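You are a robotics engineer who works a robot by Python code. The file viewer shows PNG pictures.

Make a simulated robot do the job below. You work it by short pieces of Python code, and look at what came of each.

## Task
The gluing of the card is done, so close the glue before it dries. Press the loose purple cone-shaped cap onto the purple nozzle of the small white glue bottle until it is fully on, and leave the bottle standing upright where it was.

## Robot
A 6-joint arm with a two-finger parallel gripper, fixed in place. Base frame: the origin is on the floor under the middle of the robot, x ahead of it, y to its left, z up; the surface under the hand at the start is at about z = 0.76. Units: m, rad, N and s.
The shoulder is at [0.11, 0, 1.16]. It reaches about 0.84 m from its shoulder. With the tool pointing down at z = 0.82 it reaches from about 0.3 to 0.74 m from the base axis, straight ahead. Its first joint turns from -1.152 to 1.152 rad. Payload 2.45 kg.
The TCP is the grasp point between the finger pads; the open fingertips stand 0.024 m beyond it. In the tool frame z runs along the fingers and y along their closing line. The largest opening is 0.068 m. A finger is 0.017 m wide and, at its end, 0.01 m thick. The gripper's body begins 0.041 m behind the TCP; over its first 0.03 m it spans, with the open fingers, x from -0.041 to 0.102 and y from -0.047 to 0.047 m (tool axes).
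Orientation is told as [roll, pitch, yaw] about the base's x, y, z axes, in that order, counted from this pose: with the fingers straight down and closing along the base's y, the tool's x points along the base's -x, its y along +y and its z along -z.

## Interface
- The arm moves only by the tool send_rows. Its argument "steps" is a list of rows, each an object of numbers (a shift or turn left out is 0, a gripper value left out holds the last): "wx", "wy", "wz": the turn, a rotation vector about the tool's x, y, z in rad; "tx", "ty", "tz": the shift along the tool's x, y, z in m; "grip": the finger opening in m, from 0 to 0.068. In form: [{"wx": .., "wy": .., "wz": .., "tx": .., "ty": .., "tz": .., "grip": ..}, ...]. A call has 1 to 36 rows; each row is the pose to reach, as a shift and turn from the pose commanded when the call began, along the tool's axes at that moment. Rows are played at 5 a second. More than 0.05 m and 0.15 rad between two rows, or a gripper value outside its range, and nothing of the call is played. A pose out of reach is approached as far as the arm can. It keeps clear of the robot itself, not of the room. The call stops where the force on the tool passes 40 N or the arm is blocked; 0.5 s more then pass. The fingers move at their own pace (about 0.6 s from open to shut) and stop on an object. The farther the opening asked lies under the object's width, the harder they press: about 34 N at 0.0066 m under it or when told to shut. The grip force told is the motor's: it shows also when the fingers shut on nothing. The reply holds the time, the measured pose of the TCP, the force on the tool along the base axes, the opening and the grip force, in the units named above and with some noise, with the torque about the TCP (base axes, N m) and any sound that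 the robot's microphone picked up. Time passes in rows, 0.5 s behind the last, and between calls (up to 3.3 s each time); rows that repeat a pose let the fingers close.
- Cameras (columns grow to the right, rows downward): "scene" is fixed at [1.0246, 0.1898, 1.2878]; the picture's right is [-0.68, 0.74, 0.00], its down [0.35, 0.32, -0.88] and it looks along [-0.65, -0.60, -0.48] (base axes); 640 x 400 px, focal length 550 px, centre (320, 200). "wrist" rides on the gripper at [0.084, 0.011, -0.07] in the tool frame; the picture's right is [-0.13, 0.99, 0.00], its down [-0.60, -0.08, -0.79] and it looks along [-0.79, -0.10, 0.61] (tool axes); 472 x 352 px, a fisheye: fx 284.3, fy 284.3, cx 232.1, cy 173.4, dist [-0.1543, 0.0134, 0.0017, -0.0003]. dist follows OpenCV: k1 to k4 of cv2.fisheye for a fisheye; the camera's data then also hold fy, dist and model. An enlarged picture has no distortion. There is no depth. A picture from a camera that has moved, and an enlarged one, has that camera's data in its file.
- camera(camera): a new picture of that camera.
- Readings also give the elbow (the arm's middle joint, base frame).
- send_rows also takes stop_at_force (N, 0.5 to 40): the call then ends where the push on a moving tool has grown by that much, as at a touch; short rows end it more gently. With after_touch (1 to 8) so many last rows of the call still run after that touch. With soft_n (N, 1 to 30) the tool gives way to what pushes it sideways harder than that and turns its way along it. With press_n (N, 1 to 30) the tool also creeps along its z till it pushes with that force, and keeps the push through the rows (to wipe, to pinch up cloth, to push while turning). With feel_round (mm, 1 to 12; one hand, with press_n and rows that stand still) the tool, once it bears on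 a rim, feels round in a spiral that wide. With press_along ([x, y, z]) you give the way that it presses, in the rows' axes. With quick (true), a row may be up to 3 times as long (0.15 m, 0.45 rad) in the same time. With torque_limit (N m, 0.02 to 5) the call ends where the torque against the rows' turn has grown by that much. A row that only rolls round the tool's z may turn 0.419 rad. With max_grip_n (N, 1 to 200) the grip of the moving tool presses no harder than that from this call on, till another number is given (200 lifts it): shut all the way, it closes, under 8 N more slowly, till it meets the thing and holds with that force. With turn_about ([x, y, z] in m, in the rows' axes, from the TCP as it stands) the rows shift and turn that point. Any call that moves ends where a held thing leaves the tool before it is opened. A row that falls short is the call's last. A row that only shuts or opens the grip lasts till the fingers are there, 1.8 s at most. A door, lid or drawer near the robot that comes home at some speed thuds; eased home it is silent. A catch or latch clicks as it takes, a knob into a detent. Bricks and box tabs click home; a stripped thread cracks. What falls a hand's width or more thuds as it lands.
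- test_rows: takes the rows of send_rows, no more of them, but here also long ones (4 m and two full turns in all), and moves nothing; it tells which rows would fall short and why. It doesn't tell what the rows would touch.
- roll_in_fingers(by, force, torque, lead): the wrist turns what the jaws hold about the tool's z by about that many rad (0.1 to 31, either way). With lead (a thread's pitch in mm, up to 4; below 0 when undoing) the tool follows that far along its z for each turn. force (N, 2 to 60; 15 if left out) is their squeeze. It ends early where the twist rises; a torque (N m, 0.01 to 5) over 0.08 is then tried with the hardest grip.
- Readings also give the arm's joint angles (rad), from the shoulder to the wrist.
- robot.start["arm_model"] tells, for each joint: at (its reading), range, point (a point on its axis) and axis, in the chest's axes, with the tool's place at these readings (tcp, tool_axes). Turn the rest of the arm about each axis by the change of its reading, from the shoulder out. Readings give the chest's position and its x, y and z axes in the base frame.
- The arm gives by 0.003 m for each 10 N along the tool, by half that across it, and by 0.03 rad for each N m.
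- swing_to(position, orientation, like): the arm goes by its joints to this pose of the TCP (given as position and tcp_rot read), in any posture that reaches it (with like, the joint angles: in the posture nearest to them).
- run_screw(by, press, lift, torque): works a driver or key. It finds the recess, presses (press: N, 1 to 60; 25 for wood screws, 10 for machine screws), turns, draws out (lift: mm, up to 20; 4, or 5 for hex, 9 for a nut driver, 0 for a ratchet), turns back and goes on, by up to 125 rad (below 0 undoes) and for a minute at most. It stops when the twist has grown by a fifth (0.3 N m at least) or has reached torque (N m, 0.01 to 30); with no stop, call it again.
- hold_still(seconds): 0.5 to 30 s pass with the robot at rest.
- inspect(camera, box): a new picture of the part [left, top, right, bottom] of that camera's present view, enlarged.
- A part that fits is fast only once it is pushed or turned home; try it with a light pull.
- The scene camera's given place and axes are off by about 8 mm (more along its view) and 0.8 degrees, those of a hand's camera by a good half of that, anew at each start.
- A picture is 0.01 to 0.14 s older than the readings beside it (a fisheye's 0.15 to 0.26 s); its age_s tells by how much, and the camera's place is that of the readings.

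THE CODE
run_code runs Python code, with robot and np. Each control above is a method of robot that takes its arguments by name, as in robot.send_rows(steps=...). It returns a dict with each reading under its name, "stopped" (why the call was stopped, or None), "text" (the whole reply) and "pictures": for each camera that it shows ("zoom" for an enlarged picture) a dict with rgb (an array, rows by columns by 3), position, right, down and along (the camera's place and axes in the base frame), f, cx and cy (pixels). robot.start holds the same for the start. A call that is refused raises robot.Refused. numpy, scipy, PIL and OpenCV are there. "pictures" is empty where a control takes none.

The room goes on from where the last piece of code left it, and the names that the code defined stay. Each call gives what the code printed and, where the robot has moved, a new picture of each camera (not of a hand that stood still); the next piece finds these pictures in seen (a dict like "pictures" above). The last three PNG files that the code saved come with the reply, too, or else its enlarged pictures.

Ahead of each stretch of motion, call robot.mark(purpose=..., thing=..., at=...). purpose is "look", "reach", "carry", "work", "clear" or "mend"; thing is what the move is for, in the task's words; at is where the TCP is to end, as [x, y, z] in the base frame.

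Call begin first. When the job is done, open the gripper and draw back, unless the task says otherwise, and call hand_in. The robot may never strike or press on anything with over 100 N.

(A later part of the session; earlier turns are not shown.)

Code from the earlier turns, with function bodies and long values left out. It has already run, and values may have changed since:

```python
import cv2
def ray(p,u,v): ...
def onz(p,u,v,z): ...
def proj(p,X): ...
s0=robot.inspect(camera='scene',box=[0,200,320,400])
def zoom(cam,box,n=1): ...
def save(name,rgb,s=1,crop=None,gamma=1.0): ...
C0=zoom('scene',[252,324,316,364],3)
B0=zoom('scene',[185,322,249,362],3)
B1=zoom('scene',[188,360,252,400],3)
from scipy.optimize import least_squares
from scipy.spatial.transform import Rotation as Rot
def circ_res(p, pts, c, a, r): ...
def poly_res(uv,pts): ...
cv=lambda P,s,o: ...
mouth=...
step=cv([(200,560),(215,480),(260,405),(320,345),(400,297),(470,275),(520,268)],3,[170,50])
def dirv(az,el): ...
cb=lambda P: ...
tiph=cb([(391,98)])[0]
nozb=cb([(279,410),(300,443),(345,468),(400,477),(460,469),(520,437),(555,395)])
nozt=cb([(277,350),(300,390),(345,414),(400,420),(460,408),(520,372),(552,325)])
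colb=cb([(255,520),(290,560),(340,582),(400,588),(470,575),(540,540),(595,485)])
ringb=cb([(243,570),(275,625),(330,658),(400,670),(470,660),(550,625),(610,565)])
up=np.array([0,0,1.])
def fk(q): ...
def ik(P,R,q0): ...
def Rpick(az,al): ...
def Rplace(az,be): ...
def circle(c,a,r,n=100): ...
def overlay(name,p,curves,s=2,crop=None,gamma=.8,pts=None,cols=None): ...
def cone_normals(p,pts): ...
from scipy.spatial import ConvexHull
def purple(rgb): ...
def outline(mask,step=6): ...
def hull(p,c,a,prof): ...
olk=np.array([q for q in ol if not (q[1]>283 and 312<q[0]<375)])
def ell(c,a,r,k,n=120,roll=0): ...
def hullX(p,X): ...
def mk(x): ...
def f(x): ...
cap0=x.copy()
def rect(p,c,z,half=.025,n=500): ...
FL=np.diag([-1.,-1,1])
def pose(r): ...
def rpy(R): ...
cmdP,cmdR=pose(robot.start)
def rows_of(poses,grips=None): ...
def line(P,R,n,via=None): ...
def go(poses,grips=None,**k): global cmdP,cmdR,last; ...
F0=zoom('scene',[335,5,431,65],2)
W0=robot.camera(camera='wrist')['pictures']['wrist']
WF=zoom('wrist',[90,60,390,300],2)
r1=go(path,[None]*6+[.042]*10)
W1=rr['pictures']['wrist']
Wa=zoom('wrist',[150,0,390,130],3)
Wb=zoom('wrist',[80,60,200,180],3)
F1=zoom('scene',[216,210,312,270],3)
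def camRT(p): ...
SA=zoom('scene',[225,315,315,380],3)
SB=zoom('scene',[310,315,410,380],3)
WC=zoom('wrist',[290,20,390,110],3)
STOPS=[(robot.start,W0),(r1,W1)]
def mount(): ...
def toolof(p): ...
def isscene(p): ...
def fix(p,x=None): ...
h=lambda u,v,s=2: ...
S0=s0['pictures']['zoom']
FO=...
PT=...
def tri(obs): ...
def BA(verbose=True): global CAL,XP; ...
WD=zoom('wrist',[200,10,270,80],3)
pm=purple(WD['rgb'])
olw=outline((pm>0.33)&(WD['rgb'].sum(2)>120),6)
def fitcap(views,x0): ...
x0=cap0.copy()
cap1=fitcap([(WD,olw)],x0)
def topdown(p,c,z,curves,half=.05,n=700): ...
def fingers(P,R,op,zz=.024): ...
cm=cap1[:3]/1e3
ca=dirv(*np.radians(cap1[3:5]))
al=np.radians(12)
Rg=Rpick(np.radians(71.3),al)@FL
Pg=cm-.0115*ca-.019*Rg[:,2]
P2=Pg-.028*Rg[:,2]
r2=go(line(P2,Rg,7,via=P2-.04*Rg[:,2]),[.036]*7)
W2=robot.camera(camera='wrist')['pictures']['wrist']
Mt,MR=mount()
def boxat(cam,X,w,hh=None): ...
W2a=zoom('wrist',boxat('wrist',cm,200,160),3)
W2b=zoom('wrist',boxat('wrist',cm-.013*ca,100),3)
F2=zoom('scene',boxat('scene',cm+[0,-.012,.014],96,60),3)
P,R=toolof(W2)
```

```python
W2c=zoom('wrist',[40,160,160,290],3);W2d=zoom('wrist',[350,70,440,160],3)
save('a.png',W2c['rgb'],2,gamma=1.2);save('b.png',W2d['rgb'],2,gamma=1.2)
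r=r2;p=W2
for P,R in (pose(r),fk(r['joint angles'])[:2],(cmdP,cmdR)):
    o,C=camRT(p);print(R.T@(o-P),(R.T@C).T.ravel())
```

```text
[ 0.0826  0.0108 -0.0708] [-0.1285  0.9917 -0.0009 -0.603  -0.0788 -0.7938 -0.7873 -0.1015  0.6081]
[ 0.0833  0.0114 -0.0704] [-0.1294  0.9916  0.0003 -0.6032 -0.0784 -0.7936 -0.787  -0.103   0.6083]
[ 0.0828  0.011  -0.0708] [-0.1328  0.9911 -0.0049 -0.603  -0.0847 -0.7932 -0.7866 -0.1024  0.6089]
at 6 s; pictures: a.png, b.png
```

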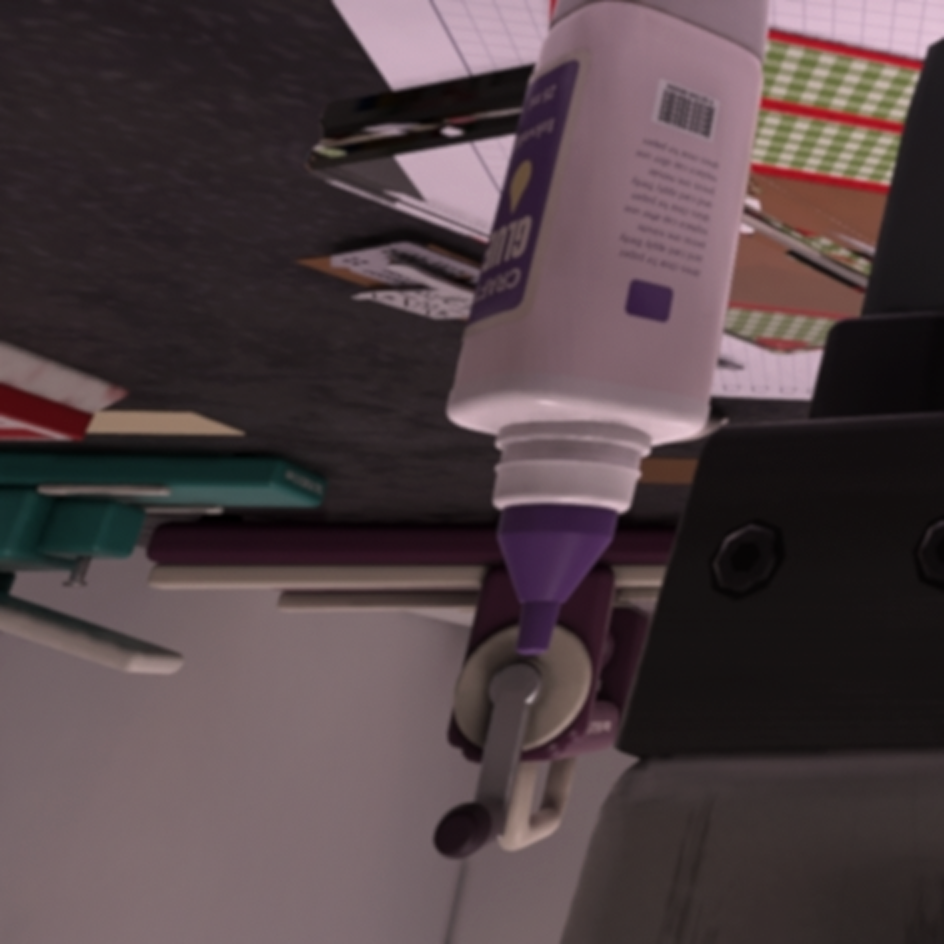

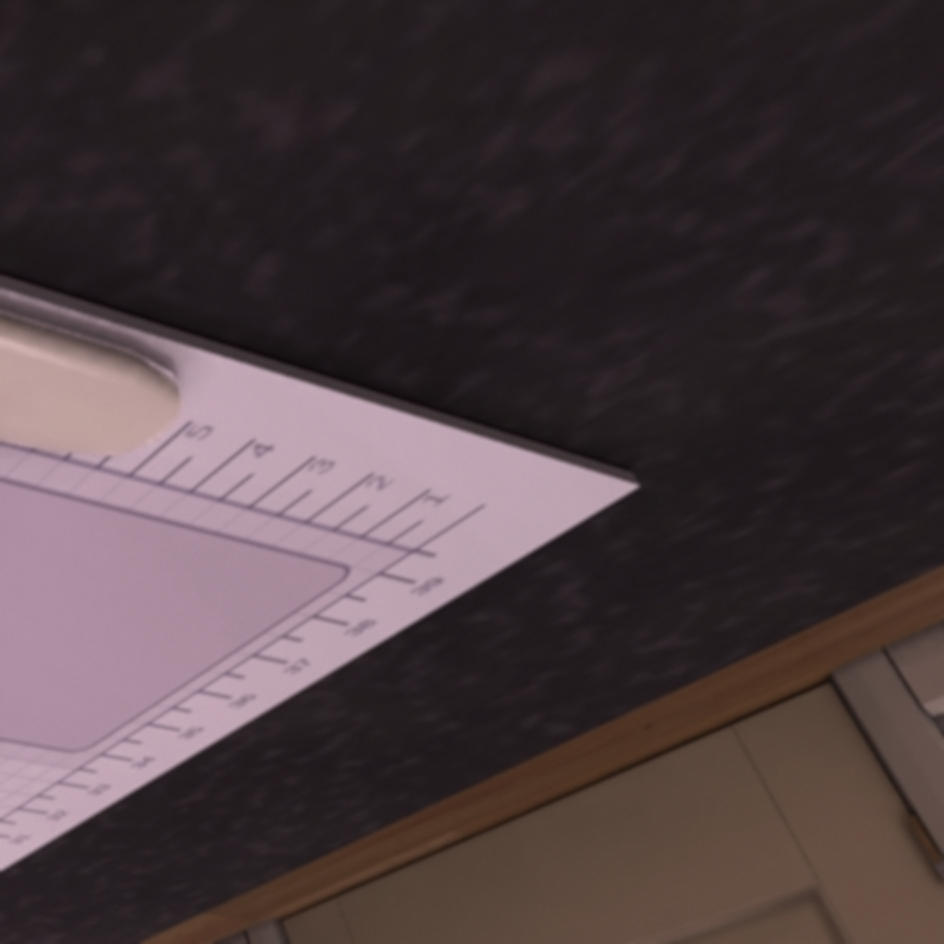

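```python
FO+=[(F2,W2,.036,-1,1,h(857,286),1.5),(F2,W2,.036,1,1,h(786,222),2.5),(F2,W2,.036,-1,-1,h(508,413),1.5),
(W2a,W2,.036,1,-1,h(296,569),1),(W2a,W2,.036,-1,-1,h(328,663),1.5),(W2a,W2,.036,1,1,h(618,535),1)]
PT['corner'][1].append((W2d,h(641,486)));PT['org'][1].append((W2d,h(414,550)));PT['t5'][1].append((W2d,h(131,475)));PT['t34'][1].append((W2d,h(102,754)))
PT['dot'][1].append((W2a,h(111,461)));PT['dash'][1].extend([(W2a,h(315,485)),(W2b,h(173,570))]);PT['noz'][1].append((W2c,h(532,652)))
PT['speck']=('mat',[(SA,h(1061,647)),(W2b,h(675,818)),(WD,h(606,861))])
DP=np.zeros((20,6))
def stopof(p): return int(np.argmin([np.linalg.norm(np.array(p['position'])-w['position']) for r,w in STOPS]))
def toolraw(p):
    o,C=camRT(p);R=Rot.from_matrix(C@MR.T).as_matrix();return o-R@Mt,R
def toolof(p,dp=None):
    d=(DP if dp is None else dp)[stopof(p)];P,R=toolraw(p)
    return P+d[:3]/1e3,Rot.from_rotvec(np.radians(d[3:])).as_matrix()@R
def fix(p,x=None,dp=None):
    x=CAL if x is None else x
    if isscene(p): d=x[:6];o,C=camRT(p)
    else:
        d=x[6:12];P,R=toolof(p,dp);o=P+R@Mt;C=R@MR
    q=dict(p);q['position']=o+C@d[:3]/1e3
    C=C@Rot.from_rotvec(np.radians(d[3:])).as_matrix();q['right'],q['down'],q['along']=C.T;return q
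def BA(verbose=True):
    global CAL,XP
    names=list(PT);ns=len(STOPS);o=17+6*ns
    def f(x):
        dp=x[17:o].reshape(ns,6)
        r=[x[:3]/np.array([6,6,10]),x[3:6]/.7,x[6:9]/4,x[9:12]/.45,[(x[12]-x[13]-1.5)/1.,(x[14]-8.)/1,(x[15]-24)/.4,x[16]/.7],(dp/np.array([.7,.7,.7,.12,.12,.12])).ravel()]
        for p,w,op,sx,sy,uv,sg in FO:
            P,R=toolof(w,dp);X=P+R@np.array([sx*x[14],sy*(op*500+x[16]),x[15]])/1e3
            r.append((proj(fix(p,x,dp),X)[0]-uv)/sg)
        XX={}
        for i,n in enumerate(names):
            XX[n]=X=x[o+3*i:o+3+3*i];k,obs=PT[n]
            for p,uv in obs: r.append((proj(fix(p,x,dp),X/1e3)[0]-uv)/.6)
            if k: r.append([(X[2]-x[12 if k=='mat' else 13])/.1])
        return np.concatenate(r)
    x0=np.r_[CAL[:17],DP[:ns].ravel(),np.concatenate([tri([(fix(p),uv) for p,uv in PT[n][1]])*1e3 for n in names])]
    s=least_squares(f,x0,loss='soft_l1',f_scale=2,max_nfev=15);CAL=s.x;sd=np.sqrt(np.diag(np.linalg.inv(s.jac.T@s.jac)))
    DP[:ns]=s.x[17:o].reshape(ns,6)
    XP={n:s.x[o+3*i:o+3+3*i]/1e3 for i,n in enumerate(names)}
    print('cal',s.x[:17].round(2),'\nsd',sd[:17].round(2),'rms',s.fun.std(),'max',np.abs(s.fun).max());print(DP[:ns].round(2))
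    if verbose: print(s.fun.round(1))
    for i,n in enumerate(names):print(n,XP[n],sd[o+3*i:o+3+3*i].round(2))
BA()
print(np.linalg.norm(XP['org']-XP['t5']),np.linalg.norm(XP['org']-XP['t34']))
pm=purple(W2b['rgb']);ol2=outline((pm>0.4)&(W2b['rgb'].sum(2)>120),8);ol2=ol2[ol2[:,1]>165]
cap1=fitcap([(WD,olw[olw[:,1]>165]),(W2b,ol2)],cap1)
overlay('b.png',fix(W2b),mk(cap1),2,pts=ol2,gamma=1.1)
print('tool',toolof(W2)[0],'cmd',cmdP)
```

```text
cal [ -2.86  -1.36  -8.52  -0.59   0.68  -0.47  -0.42  -1.05  -4.26  -0.35
  -0.11   0.25 763.22 762.57   7.85  23.97   0.81] 
sd [1.81 2.04 2.14 0.14 0.13 0.07 0.31 0.47 0.52 0.13 0.13 0.1  0.82 0.98
 0.14 0.4  0.1 ] rms 0.451512128039336 max 1.351011865446215
[[ 0.17 -0.09  0.   -0.05 -0.04 -0.09]
 [-0.55  0.25 -0.58  0.03  0.07  0.16]
 [ 0.41 -0.07  0.78 -0.02 -0.05 -0.05]]
[-0.5 -0.2 -0.9 -0.8  1.  -0.7 -0.1 -0.3 -1.1 -0.8 -0.2  0.5 -0.9 -0.2
 -0.1  1.2  0.2 -0.1  0.  -0.4 -0.3 -0.8 -0.8  0.4 -0.8  0.2  0.6  1.3
  0.6 -0.1  1.1 -0.1 -0.4 -0.4  0.3  0.2 -0.4 -0.2 -0.2 -0.1 -0.2  0.4
  0.4 -1.4  0.2 -0.   0.3  0.2 -0.4 -0.1 -0.1 -0.1  0.2 -0.4 -0.5 -0.
  0.4  0.1  0.   0.6 -0.4  0.4  0.3 -0.6 -0.7  0.5  0.2 -0.  -0.2 -0.3
  0.1 -0.2  0.1  0.2  0.7  0.4 -0.5 -0.2 -0.4  0.7 -0.2 -0.4  0.1 -0.1
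 -0.  -0.2  0.3  0.4  0.  -0.2  0.4 -0.1 -0.8 -0.6  0.2  0.3  0.   0.1
  0.   0.5 -0.5 -0.7 -0.1  0.2  0.4  0.1 -0.4 -0.3  0.  -0.2 -0.1  0.4
  0.   0.3 -0.2 -0.4 -0.2 -0.4  0.   0.1  0.1 -0.2 -0.  -0.   0.1  0.
  0.1 -0.   0.1  0.3 -0.3 -0.2  0.4  0.8 -1.2  0.5  0.1  0.1 -0.5  0.3
  0.7 -0.1 -0.1  0.2 -0.1 -0.4  0.1 -0.4 -0.2  0.7 -1.2  0.  -1.   0.1
  0.1 -0.1  0.8  0.5 -0.2]
corner [ 0.5256 -0.126   0.7632] [0.69 0.61 0.82]
org [ 0.5494 -0.125   0.7632] [0.67 0.62 0.82]
t5 [ 0.5843 -0.1599  0.7632] [0.6  0.56 0.82]
t34 [ 0.5881 -0.0859  0.7632] [0.69 0.7  0.82]
dot [ 0.7057 -0.2242  0.7632] [0.63 0.59 0.82]
dash [ 0.6831 -0.2063  0.7632] [0.6  0.57 0.82]
ftip [ 0.6875 -0.2777  0.7664] [0.61 0.59 0.85]
noz [ 0.7591 -0.207   0.8654] [0.69 0.65 0.69]
c1 [ 0.6215 -0.5094  0.7626] [1.1  1.3  0.98]
c2 [ 0.5295 -0.4251  0.7626] [0.97 1.01 0.98]
c3 [ 0.5955 -0.3518  0.7626] [0.89 0.93 0.98]
c4 [ 0.687  -0.4347  0.7626] [1.   1.15 0.98]
speck [ 0.663  -0.1615  0.7632] [0.61 0.6  0.82]
0.049410903907054965 0.05499732040653809
[ 660.8657 -196.7314  773.2537   71.2107    9.2812   12.5998    6.5214
   11.5319   26.4203    7.3905    0.8491    0.9844    0.0624] 1.158583343307264 4.543874659350236
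tool [ 0.6559 -0.2158  0.8196] cmd [ 0.6551 -0.2164  0.8185]
at 6 s; pictures: b.png
```

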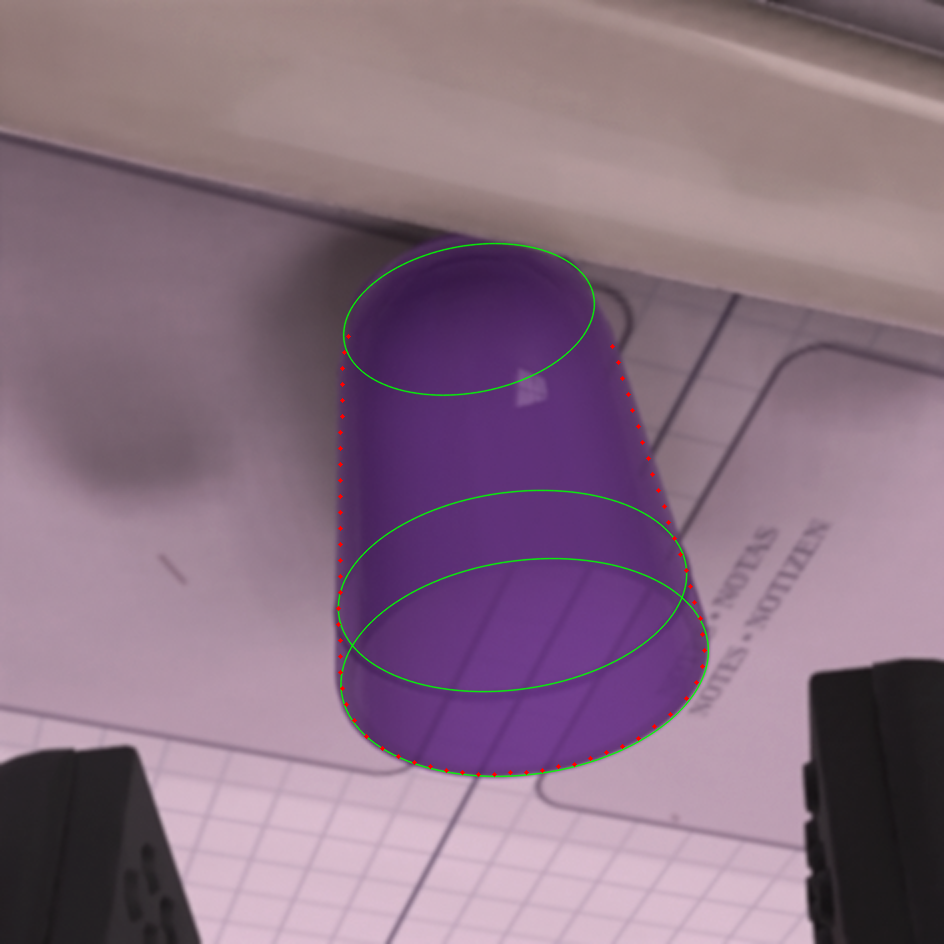

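```python
cm=cap1[:3]/1e3;ca=dirv(*np.radians(cap1[3:5]))
Pg=cm-.0112*ca-.019*Rg[:,2];print(Pg,fingers(Pg,Rg,.036)[0][:,2])
Pgc=Pg-.7*(toolof(W2)[0]-cmdP)
robot.mark(purpose='reach',thing='purple cone-shaped cap',at=Pgc.tolist())
r3=go(line(Pgc,Rg,5),stop_at_force=5)
if r3['stopped'] is None:
    r3=go([(cmdP,cmdR)],[0.0],max_grip_n=20)
W3=robot.camera(camera='wrist')['pictures']['wrist'];STOPS.append((r3,W3))
W3b=zoom('wrist',boxat('wrist',cm-.013*ca,130),3);F3=zoom('scene',boxat('scene',cm+[0,-.012,.008],96,60),3)
overlay('b.png',fix(W3b),mk(cap1),2,gamma=1.)
overlay('c.png',fix(F3),mk(cap1),2,gamma=.7)
```

```text
[ 0.656  -0.2109  0.79  ] [0.7683 0.7648 0.7648 0.7683 0.7683]
t: 7.6
position: [0.6544, -0.212, 0.7882]
tcp_rot: [-0.003, -0.206, 1.241]
contact_force: [-1.1, -0.5, 0.4]
torque: [0.03, 0.01, -0.04]
gripper_width: 0.0357
grip_force: 0.0
joint angles: [0.433, 1.428, 0.0, 0.902, 0.274, 0.852, -1.859]
elbow: [0.396, -0.1327, 1.1797]
joints allow a turn about the tool's z of: [4.887, -1.047]
chest position: [0.1106, -0.0, 1.1598]
chest axes: [[1.0, 0.0, 0.0], [0.0, 1.0, 0.0], [0.0, 0.0, 1.0]]
err mm [-1.0496 -0.6369 -1.1033] rot [-0.0042 -0.0017 -0.004 ]
t: 8.7
position: [0.6544, -0.2119, 0.7882]
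tcp_rot: [-0.003, -0.206, 1.241]
contact_force: [-0.3, -0.6, 0.4]
mean force: [0.22, 0.04, 0.16]
torque: [-0.05, 0.02, 0.03]
gripper_width: 0.0226
grip_force: 20.4
joint angles: [0.433, 1.428, 0.0, 0.902, 0.272, 0.852, -1.859]
elbow: [0.396, -0.1327, 1.1797]
joints allow a turn about the tool's z of: [4.887, -1.047]
chest position: [0.1106, -0.0, 1.1598]
chest axes: [[1.0, 0.0, 0.0], [0.0, 1.0, 0.0], [0.0, 0.0, 1.0]]
err mm [-1.0496 -0.5369 -1.1033] rot [-0.0042 -0.0017 -0.004 ]
at 9 s; pictures: scene, wrist, b.png, c.png
```

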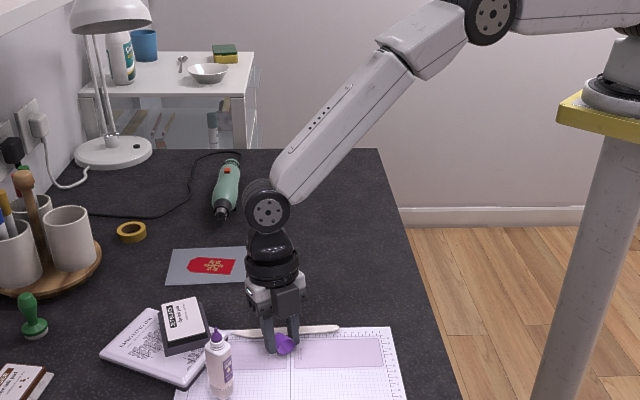

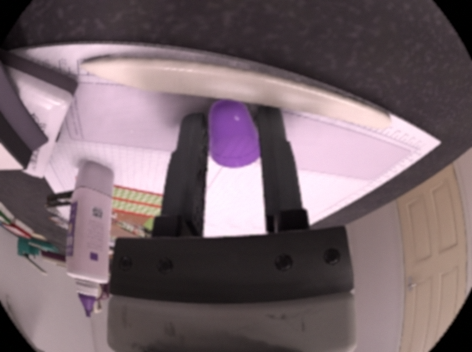

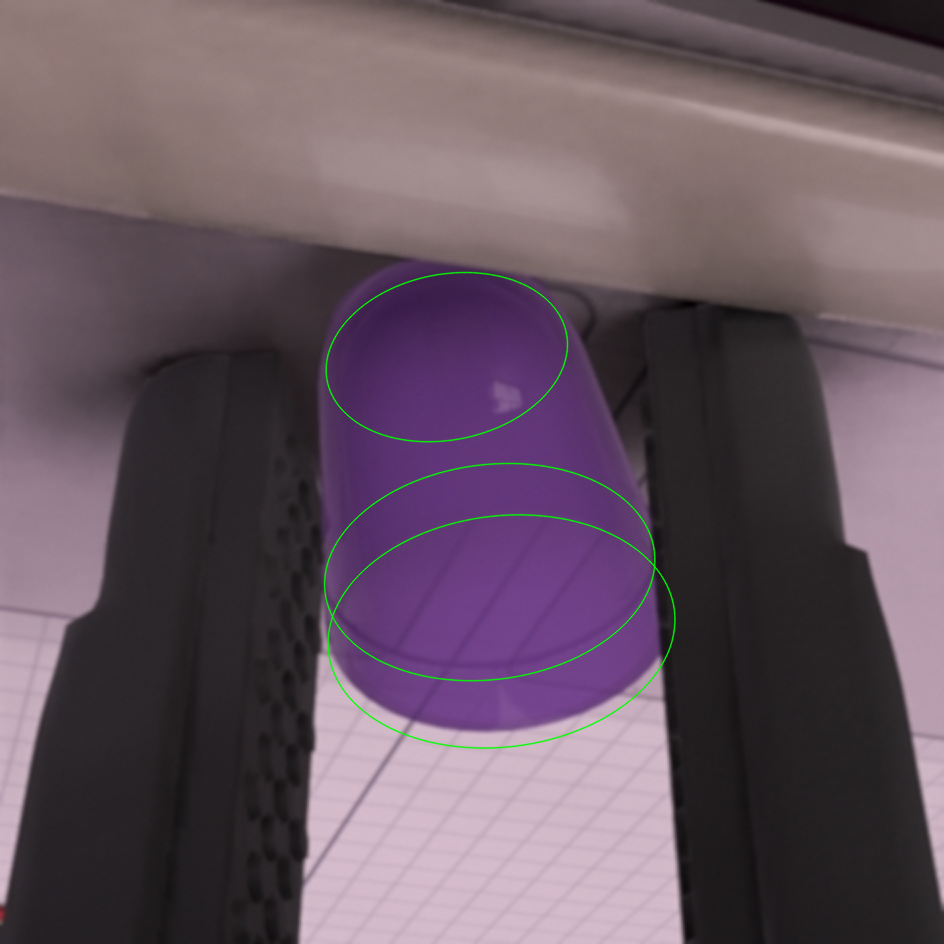

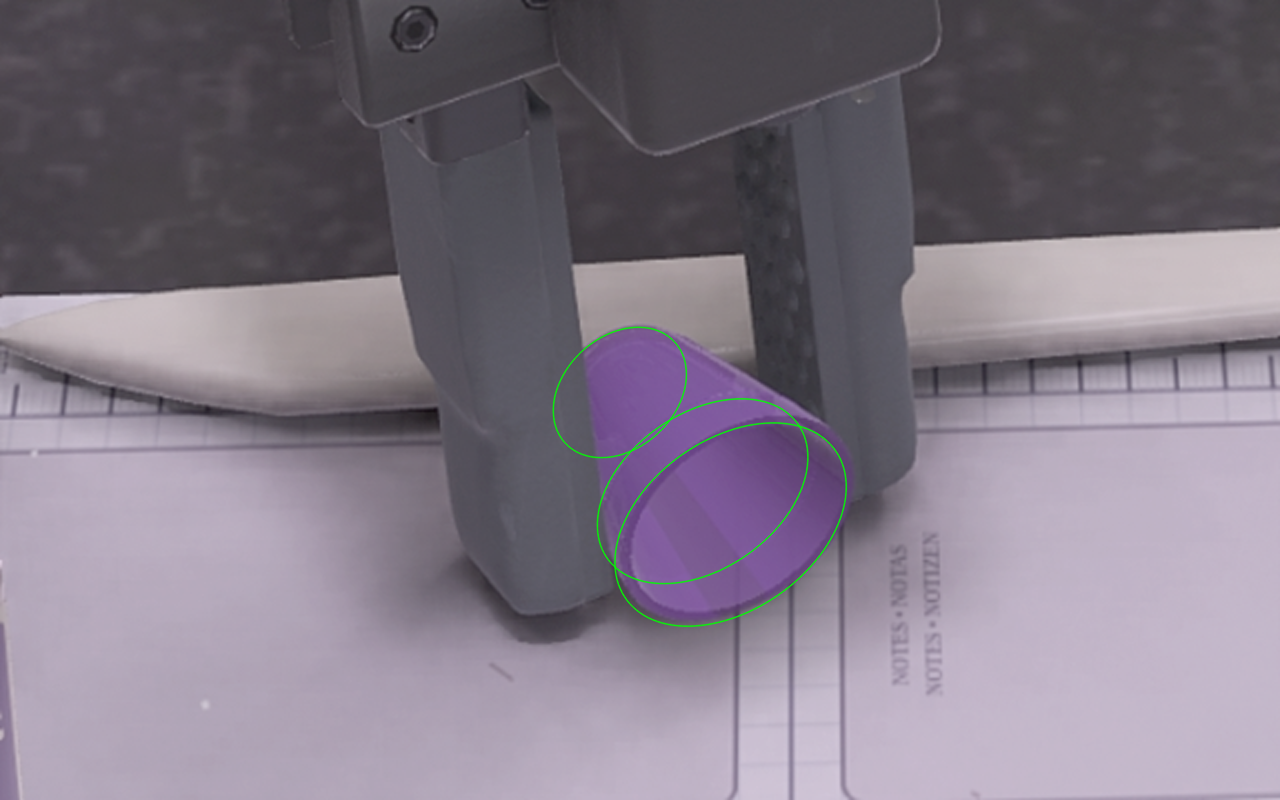

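```python
W3c=zoom('wrist',boxat('wrist',XP['dot'],90),3);W3d=zoom('wrist',boxat('wrist',XP['org'],80),3)
overlay('a.png',fix(W3c),[],2,pts=[proj(fix(W3c),XP[n])[0] for n in ('dot','dash')],gamma=1.3)
overlay('b.png',fix(W3d),[],2,pts=[proj(fix(W3d),XP[n])[0] for n in ('corner','t5','org','t34')],gamma=1.3)
save('c.png',F3['rgb'],4,[260,140,460,340],gamma=.7)
```

```text
at 9 s; pictures: a.png, b.png, c.png
```

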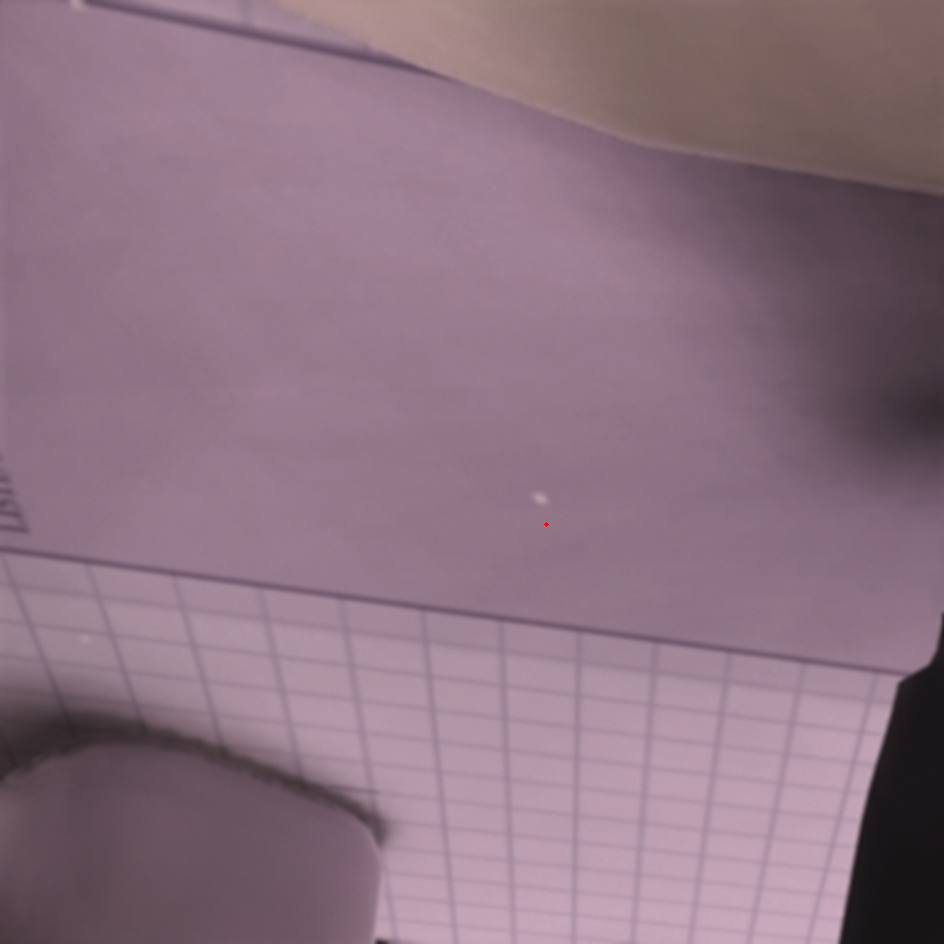

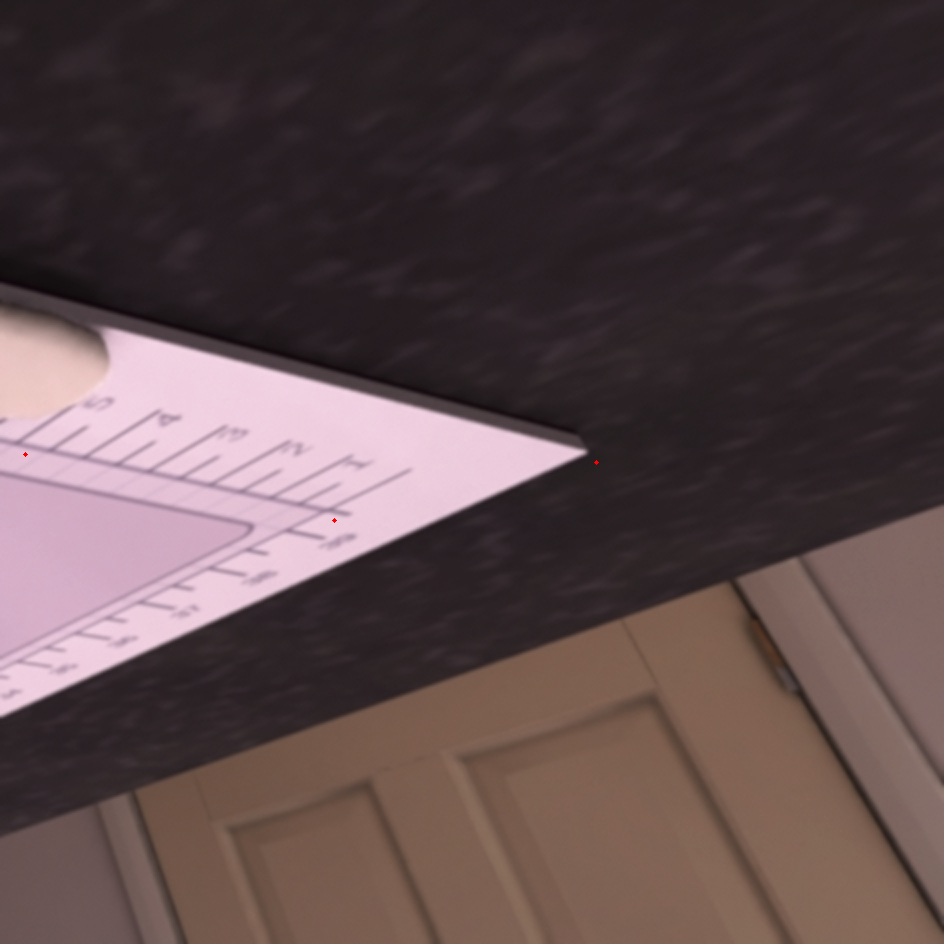

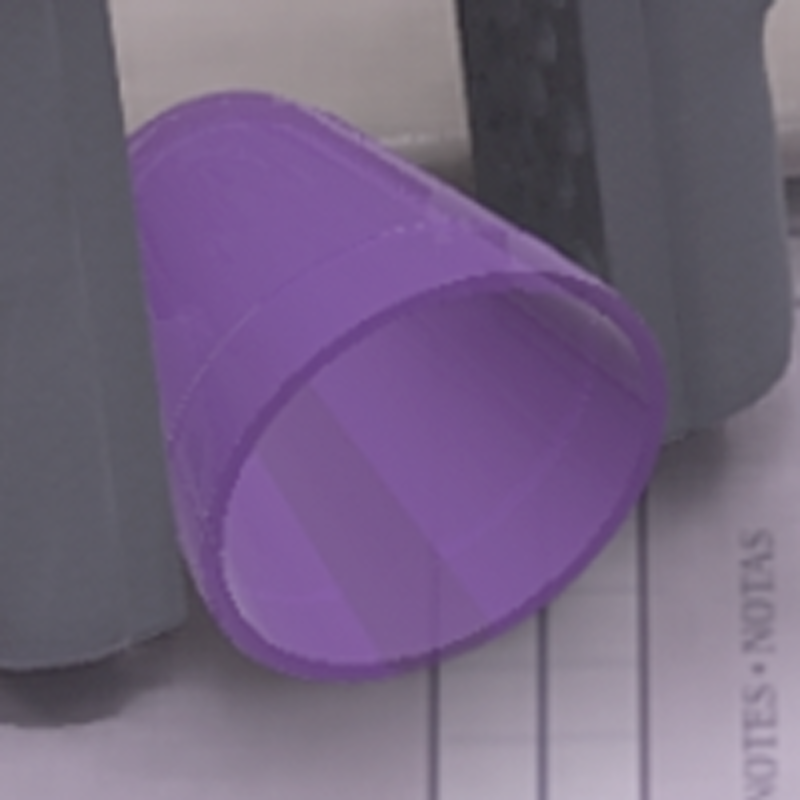

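```python
PT['corner'][1].append((W3d,h(589,452)));PT['org'][1].append((W3d,h(328,509)));PT['t5'][1].append((W3d,h(17,443)));PT['dot'][1].append((W3c,h(540,498)))
PT['dot2']=('mat',[(SA,h(192,332)),(W3c,h(78,3))])
BA(False)
def capring(ps,sh,n=120):
    c=ps[:3]/1e3;R=Rot.from_rotvec(np.radians(ps[3:6])).as_matrix()@ps[6:].reshape(3,3)
    t=np.linspace(0,2*np.pi,n)
    k,R0_,l1,r1,l2,r2,l3,r3=sh
    return [c+(r*(np.outer(np.cos(t),R[:,1])+k*np.outer(np.sin(t),R[:,0]))-l*R[:,2])/1e3 for l,r in ((0,R0_),(l1,r1),(l2,r2),(l3,r3))]
def capR(ps): return Rot.from_rotvec(np.radians(ps[3:6])).as_matrix()@ps[6:].reshape(3,3)
def snap(p,pts,center=None,rad=4):
    # move outline points to the strongest colour edge along the outline's normal
    im=cv2.GaussianBlur(p['rgb'].astype(np.float32),(0,0),.8);H=pts[ConvexHull(pts).vertices];c=pts.mean(0) if center is None else center;out=[]
    for q in pts:
        nb=pts[np.argsort(np.linalg.norm(pts-q,axis=1))[:4]];n=np.linalg.svd(nb-nb.mean(0))[2][1]
        s=np.arange(-rad,rad+.01,.25);uv=(q+s[:,None]*n).astype(np.float32)
        v=cv2.remap(im,uv[None,:,0],uv[None,:,1],cv2.INTER_CUBIC)[0];g=np.linalg.norm(np.gradient(v,axis=0),axis=1);w=np.clip(g-.6*g.max(),0,None)
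        out.append(q+n*(w@s)/w.sum())
    return np.array(out)
yv=np.cross(up,ca);yv/=np.linalg.norm(yv);Rc0=np.stack([np.cross(yv,ca),yv,ca],1)
c4=lambda P:cv(P,4,[260,140])
m3=c4([(203,560),(215,500),(255,425),(320,355),(400,300),(480,275),(550,270),(610,290),(652,335),(668,400),(650,475),(605,550),(540,612),(460,657),(380,680),(310,681),(250,657),(215,612)])
st3=c4([(170,440),(200,372),(260,305),(330,257),(400,230)])
o3=c4([(132,145),(160,117),(200,96),(240,90),(280,97),(340,122),(420,168),(500,220),(180,530),(195,580)])
wm3=cv([(335,660),(360,693),(400,718),(450,730),(500,731),(550,722),(600,704),(640,679)],2,0)
ws3=cv([(345,627),(380,648),(430,663),(480,665),(540,657),(600,633),(640,603)],2,0)
wo3=cv([(321,450),(319,390),(323,345),(338,308),(365,280),(400,262),(560,305),(582,340),(603,392),(625,447)],2,0)
olk2=snap(C0,olk[~((olk[:,0]<206)&(abs(olk[:,1]-141)<8))]);olw2=snap(WD,olw[olw[:,1]>160]);ol22=snap(W2b,ol2)
wm3=snap(W3b,wm3,rad=2.5);wo3=snap(W3b,wo3,rad=2.5)
ws2=cv([(345,640),(380,674),(430,692),(490,696),(560,686),(620,664),(670,628)],2,0)
fC0,fWD,fW2b,fF3,fW3b=map(fix,(C0,WD,W2b,F3,W3b))
def f(x):
    sh=np.r_[x[12:16],22.5,x[16:19]]
    A=capring(np.r_[x[:6],Rc0.ravel()],sh);B=capring(np.r_[x[6:12],Rc0.ravel()],sh)
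    return np.concatenate([poly_res(proj(fC0,A[0]),mouth[:8]),poly_res(proj(fC0,A[1]),step[:6]),.6*poly_res(hullX(fC0,A),olk2),.5*poly_res(hullX(fWD,A),olw2),.6*poly_res(hullX(fW2b,A),ol22),.5*poly_res(proj(fW2b,A[1]),ws2),
      2*poly_res(proj(fF3,B[0]),m3),poly_res(proj(fF3,B[1]),st3),2*poly_res(hullX(fF3,B),o3),poly_res(proj(fW3b,B[0]),wm3),.5*poly_res(proj(fW3b,B[1]),ws3),poly_res(hullX(fW3b,B),wo3)])
s=least_squares(f,np.r_[cap1[:3],.1,.1,.1,cap1[:3],.1,.1,.1,.85,12.6,6.2,11.8,8.5,27.5,6.5],loss='soft_l1',max_nfev=40);x=s.x;print(x,s.fun.std(),abs(s.fun).max())
SH=np.r_[x[12:16],22.5,x[16:19]];psA=np.r_[x[:6],Rc0.ravel()];psB=np.r_[x[6:12],Rc0.ravel()]
for ps in (psA,psB): a=capR(ps)[:,2];print(np.degrees([np.arctan2(a[1],a[0]),np.arcsin(a[2])]))
P,R=toolof(W3);cT=R.T@(psB[:3]/1e3-P);cRT=R.T@capR(psB);print('cap in tool',cT*1e3,'\n',cRT)
overlay('b.png',fW3b,capring(psB,SH),2,gamma=1.,pts=np.vstack([wm3,wo3]))
overlay('c.png',fF3,capring(psB,SH),4,[260,140,460,340],gamma=.7)
```

```text
cal [ -3.23  -1.81 -10.08  -0.64   0.7   -0.49  -0.28  -0.92  -4.69  -0.31
  -0.16   0.21 762.32 761.58   7.87  24.04   0.88] 
sd [1.69 1.98 1.88 0.13 0.12 0.07 0.3  0.45 0.47 0.12 0.12 0.09 0.67 0.87
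 0.14 0.4  0.1 ] rms 0.4621347578339321 max 1.5142746291444003
[[ 0.07 -0.15  0.03 -0.05 -0.02 -0.09]
 [-0.4   0.07 -0.98  0.05  0.11  0.17]
 [ 0.56 -0.21  0.08  0.   -0.02 -0.05]
 [-0.26  0.3   0.73 -0.02 -0.08 -0.01]]
corner [ 0.5253 -0.1259  0.7623] [0.59 0.53 0.67]
org [ 0.5492 -0.1248  0.7623] [0.56 0.52 0.67]
t5 [ 0.5843 -0.1599  0.7623] [0.5  0.47 0.67]
t34 [ 0.588  -0.0857  0.7623] [0.58 0.59 0.67]
dot [ 0.706  -0.2244  0.7623] [0.51 0.49 0.67]
dash [ 0.6833 -0.2065  0.7623] [0.49 0.48 0.67]
ftip [ 0.6878 -0.278   0.7655] [0.51 0.5  0.7 ]
noz [ 0.7596 -0.2071  0.8649] [0.56 0.57 0.63]
c1 [ 0.6216 -0.5102  0.7616] [1.04 1.23 0.88]
c2 [ 0.5294 -0.4256  0.7616] [0.93 0.96 0.87]
c3 [ 0.5956 -0.3522  0.7616] [0.84 0.88 0.87]
c4 [ 0.6873 -0.4353  0.7616] [0.93 1.08 0.88]
speck [ 0.6632 -0.1615  0.7623] [0.49 0.5  0.67]
dot2 [ 0.6951 -0.2629  0.7624] [0.5  0.48 0.67]
[ 660.956  -196.8272  772.2991   -1.0353    0.5174   -0.0558  660.2044
 -196.5716  772.7406    1.2924    5.0684    1.7723    0.8499   12.7926
    6.362    11.756     8.6127   27.617     7.0915] 0.7282698385666381 4.019741870522986
[71.1311  8.1343]
[72.1481  8.9146]
cap in tool [-12.5754   0.2118  17.9891] 
 [[ 0.0494  0.0125 -0.9987]
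 [ 0.0966  0.9952  0.0172]
 [ 0.9941 -0.0973  0.0479]]
at 9 s; pictures: b.png, c.png
```

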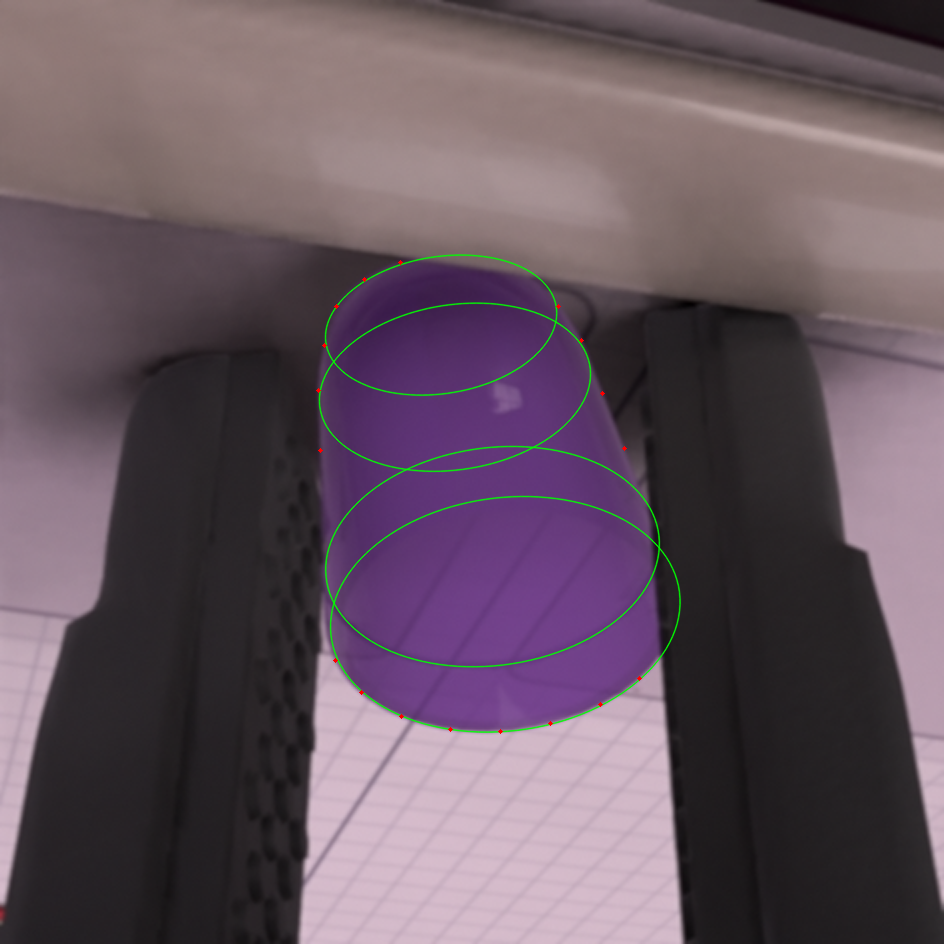

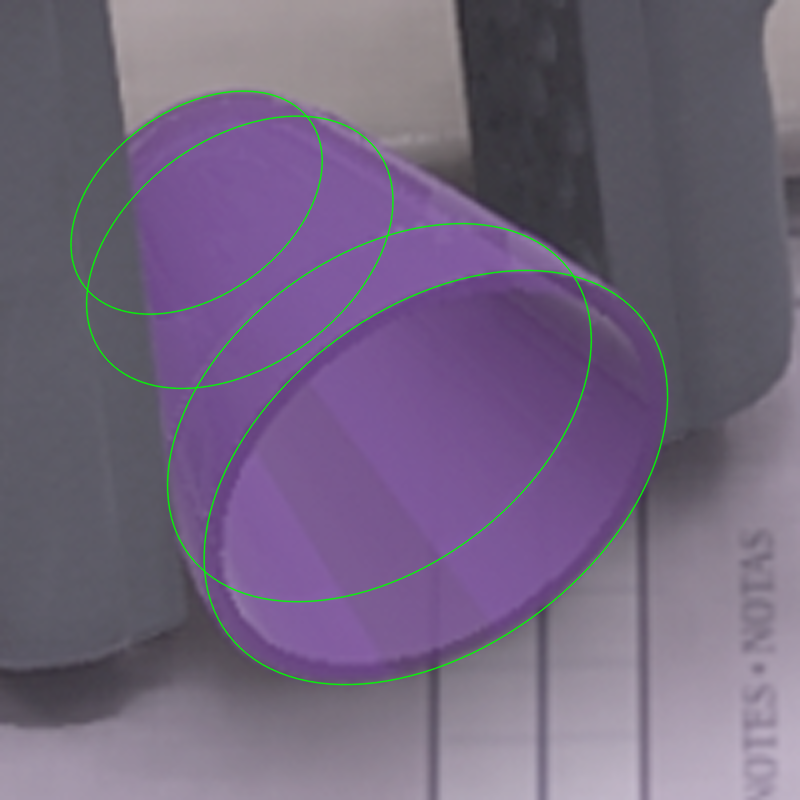

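```python
fB0=fix(B0);noz=XP['noz']
def f(x):
    return np.concatenate([circ_res(fB0,P_,np.array([noz[0],noz[1],x[2*i]/1e3]),up,x[1+2*i]/1e3) for i,P_ in enumerate((nozt,nozb,colb,ringb))])
s=least_squares(f,[851,6,848,6,843,8,839,9.]);print(s.x,s.fun.round(1));BR=s.x.reshape(4,2)/1e3
def botrings(n=None):
    n=noz if n is None else n
    return [circle(n,up,.0017)]+[circle(np.array([n[0],n[1],z+n[2]-noz[2]]),up,r) for z,r in BR]
def sup(c,z,a,b,az,e=4.):
    t=np.linspace(0,2*np.pi,100);u=np.sign(np.cos(t))*abs(np.cos(t))**(2/e)*a;v=np.sign(np.sin(t))*abs(np.sin(t))**(2/e)*b
    return np.stack([c[0]+u*np.cos(az)-v*np.sin(az),c[1]+u*np.sin(az)+v*np.cos(az),np.full(100,z)],1)
sec=[sup(noz,.7795,.0108,.0127,np.radians(10))]
save('t.png',np.hstack([topdown(fix(p),noz,.7785,sec,.025,500) for p in (Wb,B1)]))
def placeR(az):
    xm=dirv(az,0);Rc=np.stack([xm,np.cross(-up,xm),-up],1);return Rc@cRT.T
Rp=placeR(np.radians(10));Ph=noz+[0,0,.012]-Rp@cT;print(Ph,rpy(Rp),Rp)
q3=np.array(r3['joint angles'])
w=Rot.from_matrix(Rp@cmdR.T).as_rotvec();print('turn',np.linalg.norm(w))
PL=cmdP+[0,0,.06];q=q3
for u in np.linspace(0,1,11):
    q,e=ik(PL+(Ph-PL)*u,Rot.from_rotvec(w*u).as_matrix()@cmdR,q);print(round(u,1),q,round(e,5))
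qa=ik(PL,cmdR,q3)[0];qb=ik(Ph,Rp,[.5,1.4,0,1.2,-.8,-1,-2.7])[0];print(qb)
for u in np.linspace(0,1,11):
    P,R,_=fk(qa+(qb-qa)*u);print(round(u,1),P+R@cT,R[:,2])
```

```text
[851.3958   6.2469 848.1133   6.441  843.2592   8.2961 838.7241   8.7871] [-0.2  0.2  0.4  0.2 -0.2 -0.7  0.3  0.2 -0.1 -0.4  0.   0.5 -0.1 -0.1
  0.5  1.5  1.5  0.8 -0.7 -2.2 -1.5  0.4  0.5  1.   0.9 -0.3 -1.1 -1.4]
[ 0.7429 -0.2118  0.8903] [-0.3446  1.5199  3.0687] [[ 0.0508  0.2679  0.9621]
 [-0.0037 -0.9633  0.2684]
 [ 0.9987 -0.0172 -0.0479]]
turn 2.513981306803372
0.0 [ 0.4328  1.2651  0.      1.028   0.2696  0.8891 -1.8519] 0.0
0.1 [ 0.4066  1.1929  0.      1.166   0.2315  0.654  -1.9949] 0.0
0.2 [ 0.3866  1.1417  0.      1.284   0.2276  0.4156 -2.1647] 0.0
0.3 [ 0.3745  1.1128  0.      1.3792  0.3848  0.1817 -2.495 ] 0.0
0.4 [ 0.3716  1.1068  0.      1.4481 -0.862  -0.0999 -1.4265] 0.0
0.5 [ 0.3789  1.123   0.      1.4864 -0.4017 -0.3094 -2.0755] 0.0
0.6 [ 0.3959  1.1594  0.      1.4907 -0.4092 -0.5207 -2.2704] 0.0
0.7 [ 0.4209  1.2125  0.      1.4582 -0.4901 -0.7119 -2.4063] 0.0
0.8 [ 0.4511  1.279   0.      1.3868 -0.6055 -0.8771 -2.5187] 0.0
0.9 [ 0.4825  1.357   0.      1.2741 -0.743  -1.0152 -2.6119] 0.0
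1.0 [ 0.5114  1.4474  0.      1.115  -0.8942 -1.1291 -2.6828] 0.0
[ 0.5114  1.4474  0.      1.115  -0.8942 -1.1291 -2.6828]
0.0 [ 0.6604 -0.1961  0.8343] [ 0.0667  0.1969 -0.9781]
0.1 [ 0.6723 -0.2306  0.8179] [ 0.1669  0.0283 -0.9856]
0.2 [ 0.6867 -0.2608  0.8093] [ 0.2818 -0.1166 -0.9524]
0.3 [ 0.7033 -0.2844  0.8076] [ 0.4085 -0.2254 -0.8845]
0.4 [ 0.7211 -0.2996  0.8113] [ 0.5414 -0.2889 -0.7896]
0.5 [ 0.7385 -0.3052  0.819 ] [ 0.6724 -0.302  -0.6758]
0.6 [ 0.754  -0.301   0.8294] [ 0.7916 -0.2639 -0.5511]
0.7 [ 0.7656 -0.2875  0.8411] [ 0.8889 -0.1781 -0.422 ]
0.8 [ 0.7713 -0.2659  0.8532] [ 0.9545 -0.0527 -0.2935]
0.9 [ 0.7697 -0.2382  0.8652] [ 0.9805  0.1008 -0.1684]
1.0 [ 0.7596 -0.2071  0.8769] [ 0.9621  0.2684 -0.0479]
at 9 s; pictures: t.png
```

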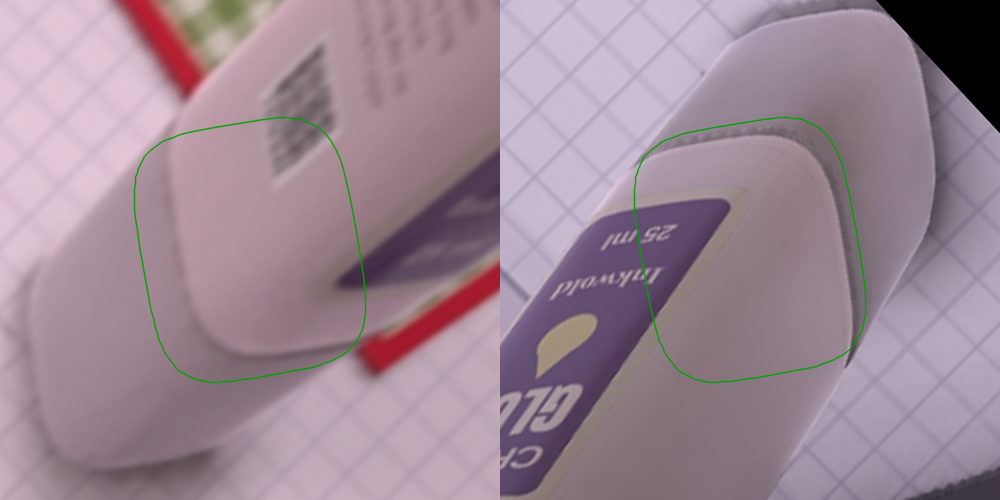

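```python
def boxpts(x,y,z,n=7):
    return np.array(np.meshgrid(np.linspace(*x,n),np.linspace(*y,n),np.linspace(*z,n))).reshape(3,-1).T
HAND=np.vstack([boxpts((-.041,.11),(-.05,.05),(-.11,-.041),12),boxpts((-.045,.045),(-.045,.045),(-.22,-.11))])
FING=np.vstack([boxpts((-.0085,.0085),(-.025,.025),(-.04,.024)),boxpts((-.0126,.015),(-.013,.013),(.007,.029))])
def clear(P,R):
    out=[]
    for B in (HAND,FING):
        X=P+B@R.T;d=np.hypot(np.clip(np.hypot(X[:,0]-noz[0],X[:,1]-noz[1])-.015,0,None),np.clip(X[:,2]-noz[2],0,None))
        out+=[d.min(),X[:,2].min()-.7623]
    return np.array(out)
def trap(u,a=.2):
    u=np.clip(u,0,1);v=1/(1-a)
    return v*u*u/(2*a) if u<a else (1-v*(1-u)**2/(2*a) if u>1-a else v*(u-a/2))
N=28;qa=ik(cmdP,cmdR,q3)[0]
Ph=noz+[0,0,.014]-Rp@cT;qb=ik(Ph,Rp,qb)[0]
Bz=[cmdP,cmdP+[-.005,-.005,.17],Ph+[-.05,0,.045],Ph];path=[];q=qa.copy();prev=(cmdP,cmdR)
for i in range(1,N+1):
    u=i/N;s=trap(u,.15);sw=trap((i-2.5)/(N-3.5),.17)
    P=(1-s)**3*Bz[0]+3*s*(1-s)**2*Bz[1]+3*s*s*(1-s)*Bz[2]+s**3*Bz[3]
    q[4:]=qa[4:]+(qb-qa)[4:]*sw
    def g(x): q[[0,1,3]]=x;return fk(q)[0]-P
    q[[0,1,3]]=least_squares(g,q[[0,1,3]]).x
    R=Rot.from_matrix(fk(q)[1]).as_matrix();path.append((P,R))
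    print(i,P,q.round(2),clear(P,R).round(3),round(np.linalg.norm(Rot.from_matrix(R@prev[1].T).as_rotvec()),3));prev=(P,R)
print(robot.test_rows(steps=rows_of(path))['text'])
```

```text
1 [ 0.6554 -0.2114  0.7918] [ 0.43  1.42  0.    0.91  0.28  0.86 -1.86] [ 0.033  0.047  0.061 -0.002] 0.0
2 [ 0.6552 -0.2117  0.7993] [ 0.43  1.4   0.    0.93  0.28  0.86 -1.86] [0.033 0.054 0.061 0.005] 0.001
3 [ 0.6551 -0.212   0.8111] [ 0.43  1.36  0.    0.96  0.28  0.85 -1.86] [0.033 0.066 0.061 0.017] 0.005
4 [ 0.6551 -0.2124  0.8265] [ 0.43  1.31  0.    1.02  0.26  0.83 -1.87] [0.036 0.082 0.061 0.033] 0.032
5 [ 0.6557 -0.2128  0.8432] [ 0.42  1.25  0.    1.09  0.23  0.78 -1.89] [0.046 0.101 0.06  0.049] 0.063
6 [ 0.6566 -0.2131  0.8581] [ 0.41  1.18  0.    1.16  0.19  0.71 -1.92] [0.058 0.119 0.059 0.064] 0.094
7 [ 0.658  -0.2134  0.8714] [ 0.4   1.13  0.    1.24  0.14  0.62 -1.96] [0.071 0.137 0.057 0.078] 0.122
8 [ 0.6599 -0.2135  0.8829] [ 0.38  1.08  0.    1.31  0.08  0.52 -2.  ] [0.083 0.147 0.055 0.089] 0.129
9 [ 0.6621 -0.2136  0.8929] [ 0.37  1.03  0.    1.37  0.02  0.43 -2.04] [0.093 0.151 0.053 0.098] 0.128
10 [ 0.6647 -0.2137  0.9013] [ 0.36  1.    0.    1.43 -0.04  0.33 -2.08] [0.102 0.153 0.053 0.105] 0.127
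11 [ 0.6676 -0.2137  0.9083] [ 0.36  0.97  0.    1.48 -0.09  0.23 -2.12] [0.11  0.154 0.054 0.112] 0.126
12 [ 0.671  -0.2137  0.9139] [ 0.36  0.96  0.    1.52 -0.15  0.13 -2.16] [0.116 0.154 0.056 0.117] 0.124
13 [ 0.6746 -0.2136  0.9183] [ 0.36  0.95  0.    1.55 -0.21  0.04 -2.2 ] [0.12  0.153 0.056 0.122] 0.122
14 [ 0.6785 -0.2135  0.9214] [ 0.36  0.94  0.    1.58 -0.27 -0.06 -2.24] [0.122 0.152 0.055 0.125] 0.12
15 [ 0.6828 -0.2133  0.9234] [ 0.37  0.95  0.    1.6  -0.32 -0.16 -2.28] [0.122 0.149 0.053 0.128] 0.118
16 [ 0.6873 -0.2131  0.9243] [ 0.38  0.96  0.    1.61 -0.38 -0.26 -2.32] [0.121 0.146 0.051 0.129] 0.117
17 [ 0.692  -0.213   0.9243] [ 0.39  0.98  0.    1.61 -0.44 -0.36 -2.36] [0.117 0.142 0.048 0.13 ] 0.116
18 [ 0.697  -0.2128  0.9233] [ 0.41  1.    0.    1.6  -0.5  -0.45 -2.4 ] [0.112 0.137 0.044 0.13 ] 0.115
19 [ 0.7023 -0.2126  0.9215] [ 0.42  1.04  0.    1.58 -0.55 -0.55 -2.44] [0.106 0.132 0.039 0.13 ] 0.115
20 [ 0.7077 -0.2124  0.9189] [ 0.44  1.08  0.    1.55 -0.61 -0.65 -2.48] [0.098 0.126 0.034 0.129] 0.116
21 [ 0.7133 -0.2122  0.9157] [ 0.46  1.13  0.    1.51 -0.67 -0.75 -2.52] [0.09  0.12  0.029 0.128] 0.118
22 [ 0.7191 -0.2121  0.9118] [ 0.47  1.18  0.    1.46 -0.73 -0.84 -2.57] [0.08  0.113 0.024 0.126] 0.122
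23 [ 0.725  -0.212   0.9074] [ 0.49  1.25  0.    1.38 -0.78 -0.94 -2.61] [0.07  0.107 0.022 0.124] 0.127
24 [ 0.731  -0.2119  0.9026] [ 0.5   1.31  0.    1.3  -0.83 -1.02 -2.64] [0.061 0.101 0.019 0.122] 0.115
25 [ 0.7362 -0.2118  0.8982] [ 0.51  1.37  0.    1.22 -0.87 -1.08 -2.66] [0.053 0.096 0.017 0.12 ] 0.089
26 [ 0.7399 -0.2118  0.8949] [ 0.51  1.42  0.    1.16 -0.89 -1.12 -2.68] [0.048 0.093 0.015 0.118] 0.058
27 [ 0.7421 -0.2118  0.893 ] [ 0.51  1.44  0.    1.13 -0.89 -1.13 -2.68] [0.046 0.09  0.014 0.116] 0.023
28 [ 0.7429 -0.2118  0.8923] [ 0.51  1.44  0.    1.12 -0.89 -1.13 -2.68] [0.045 0.09  0.013 0.116] 0.002
every row is in reach
at 9 s; pictures: scene, wrist
```

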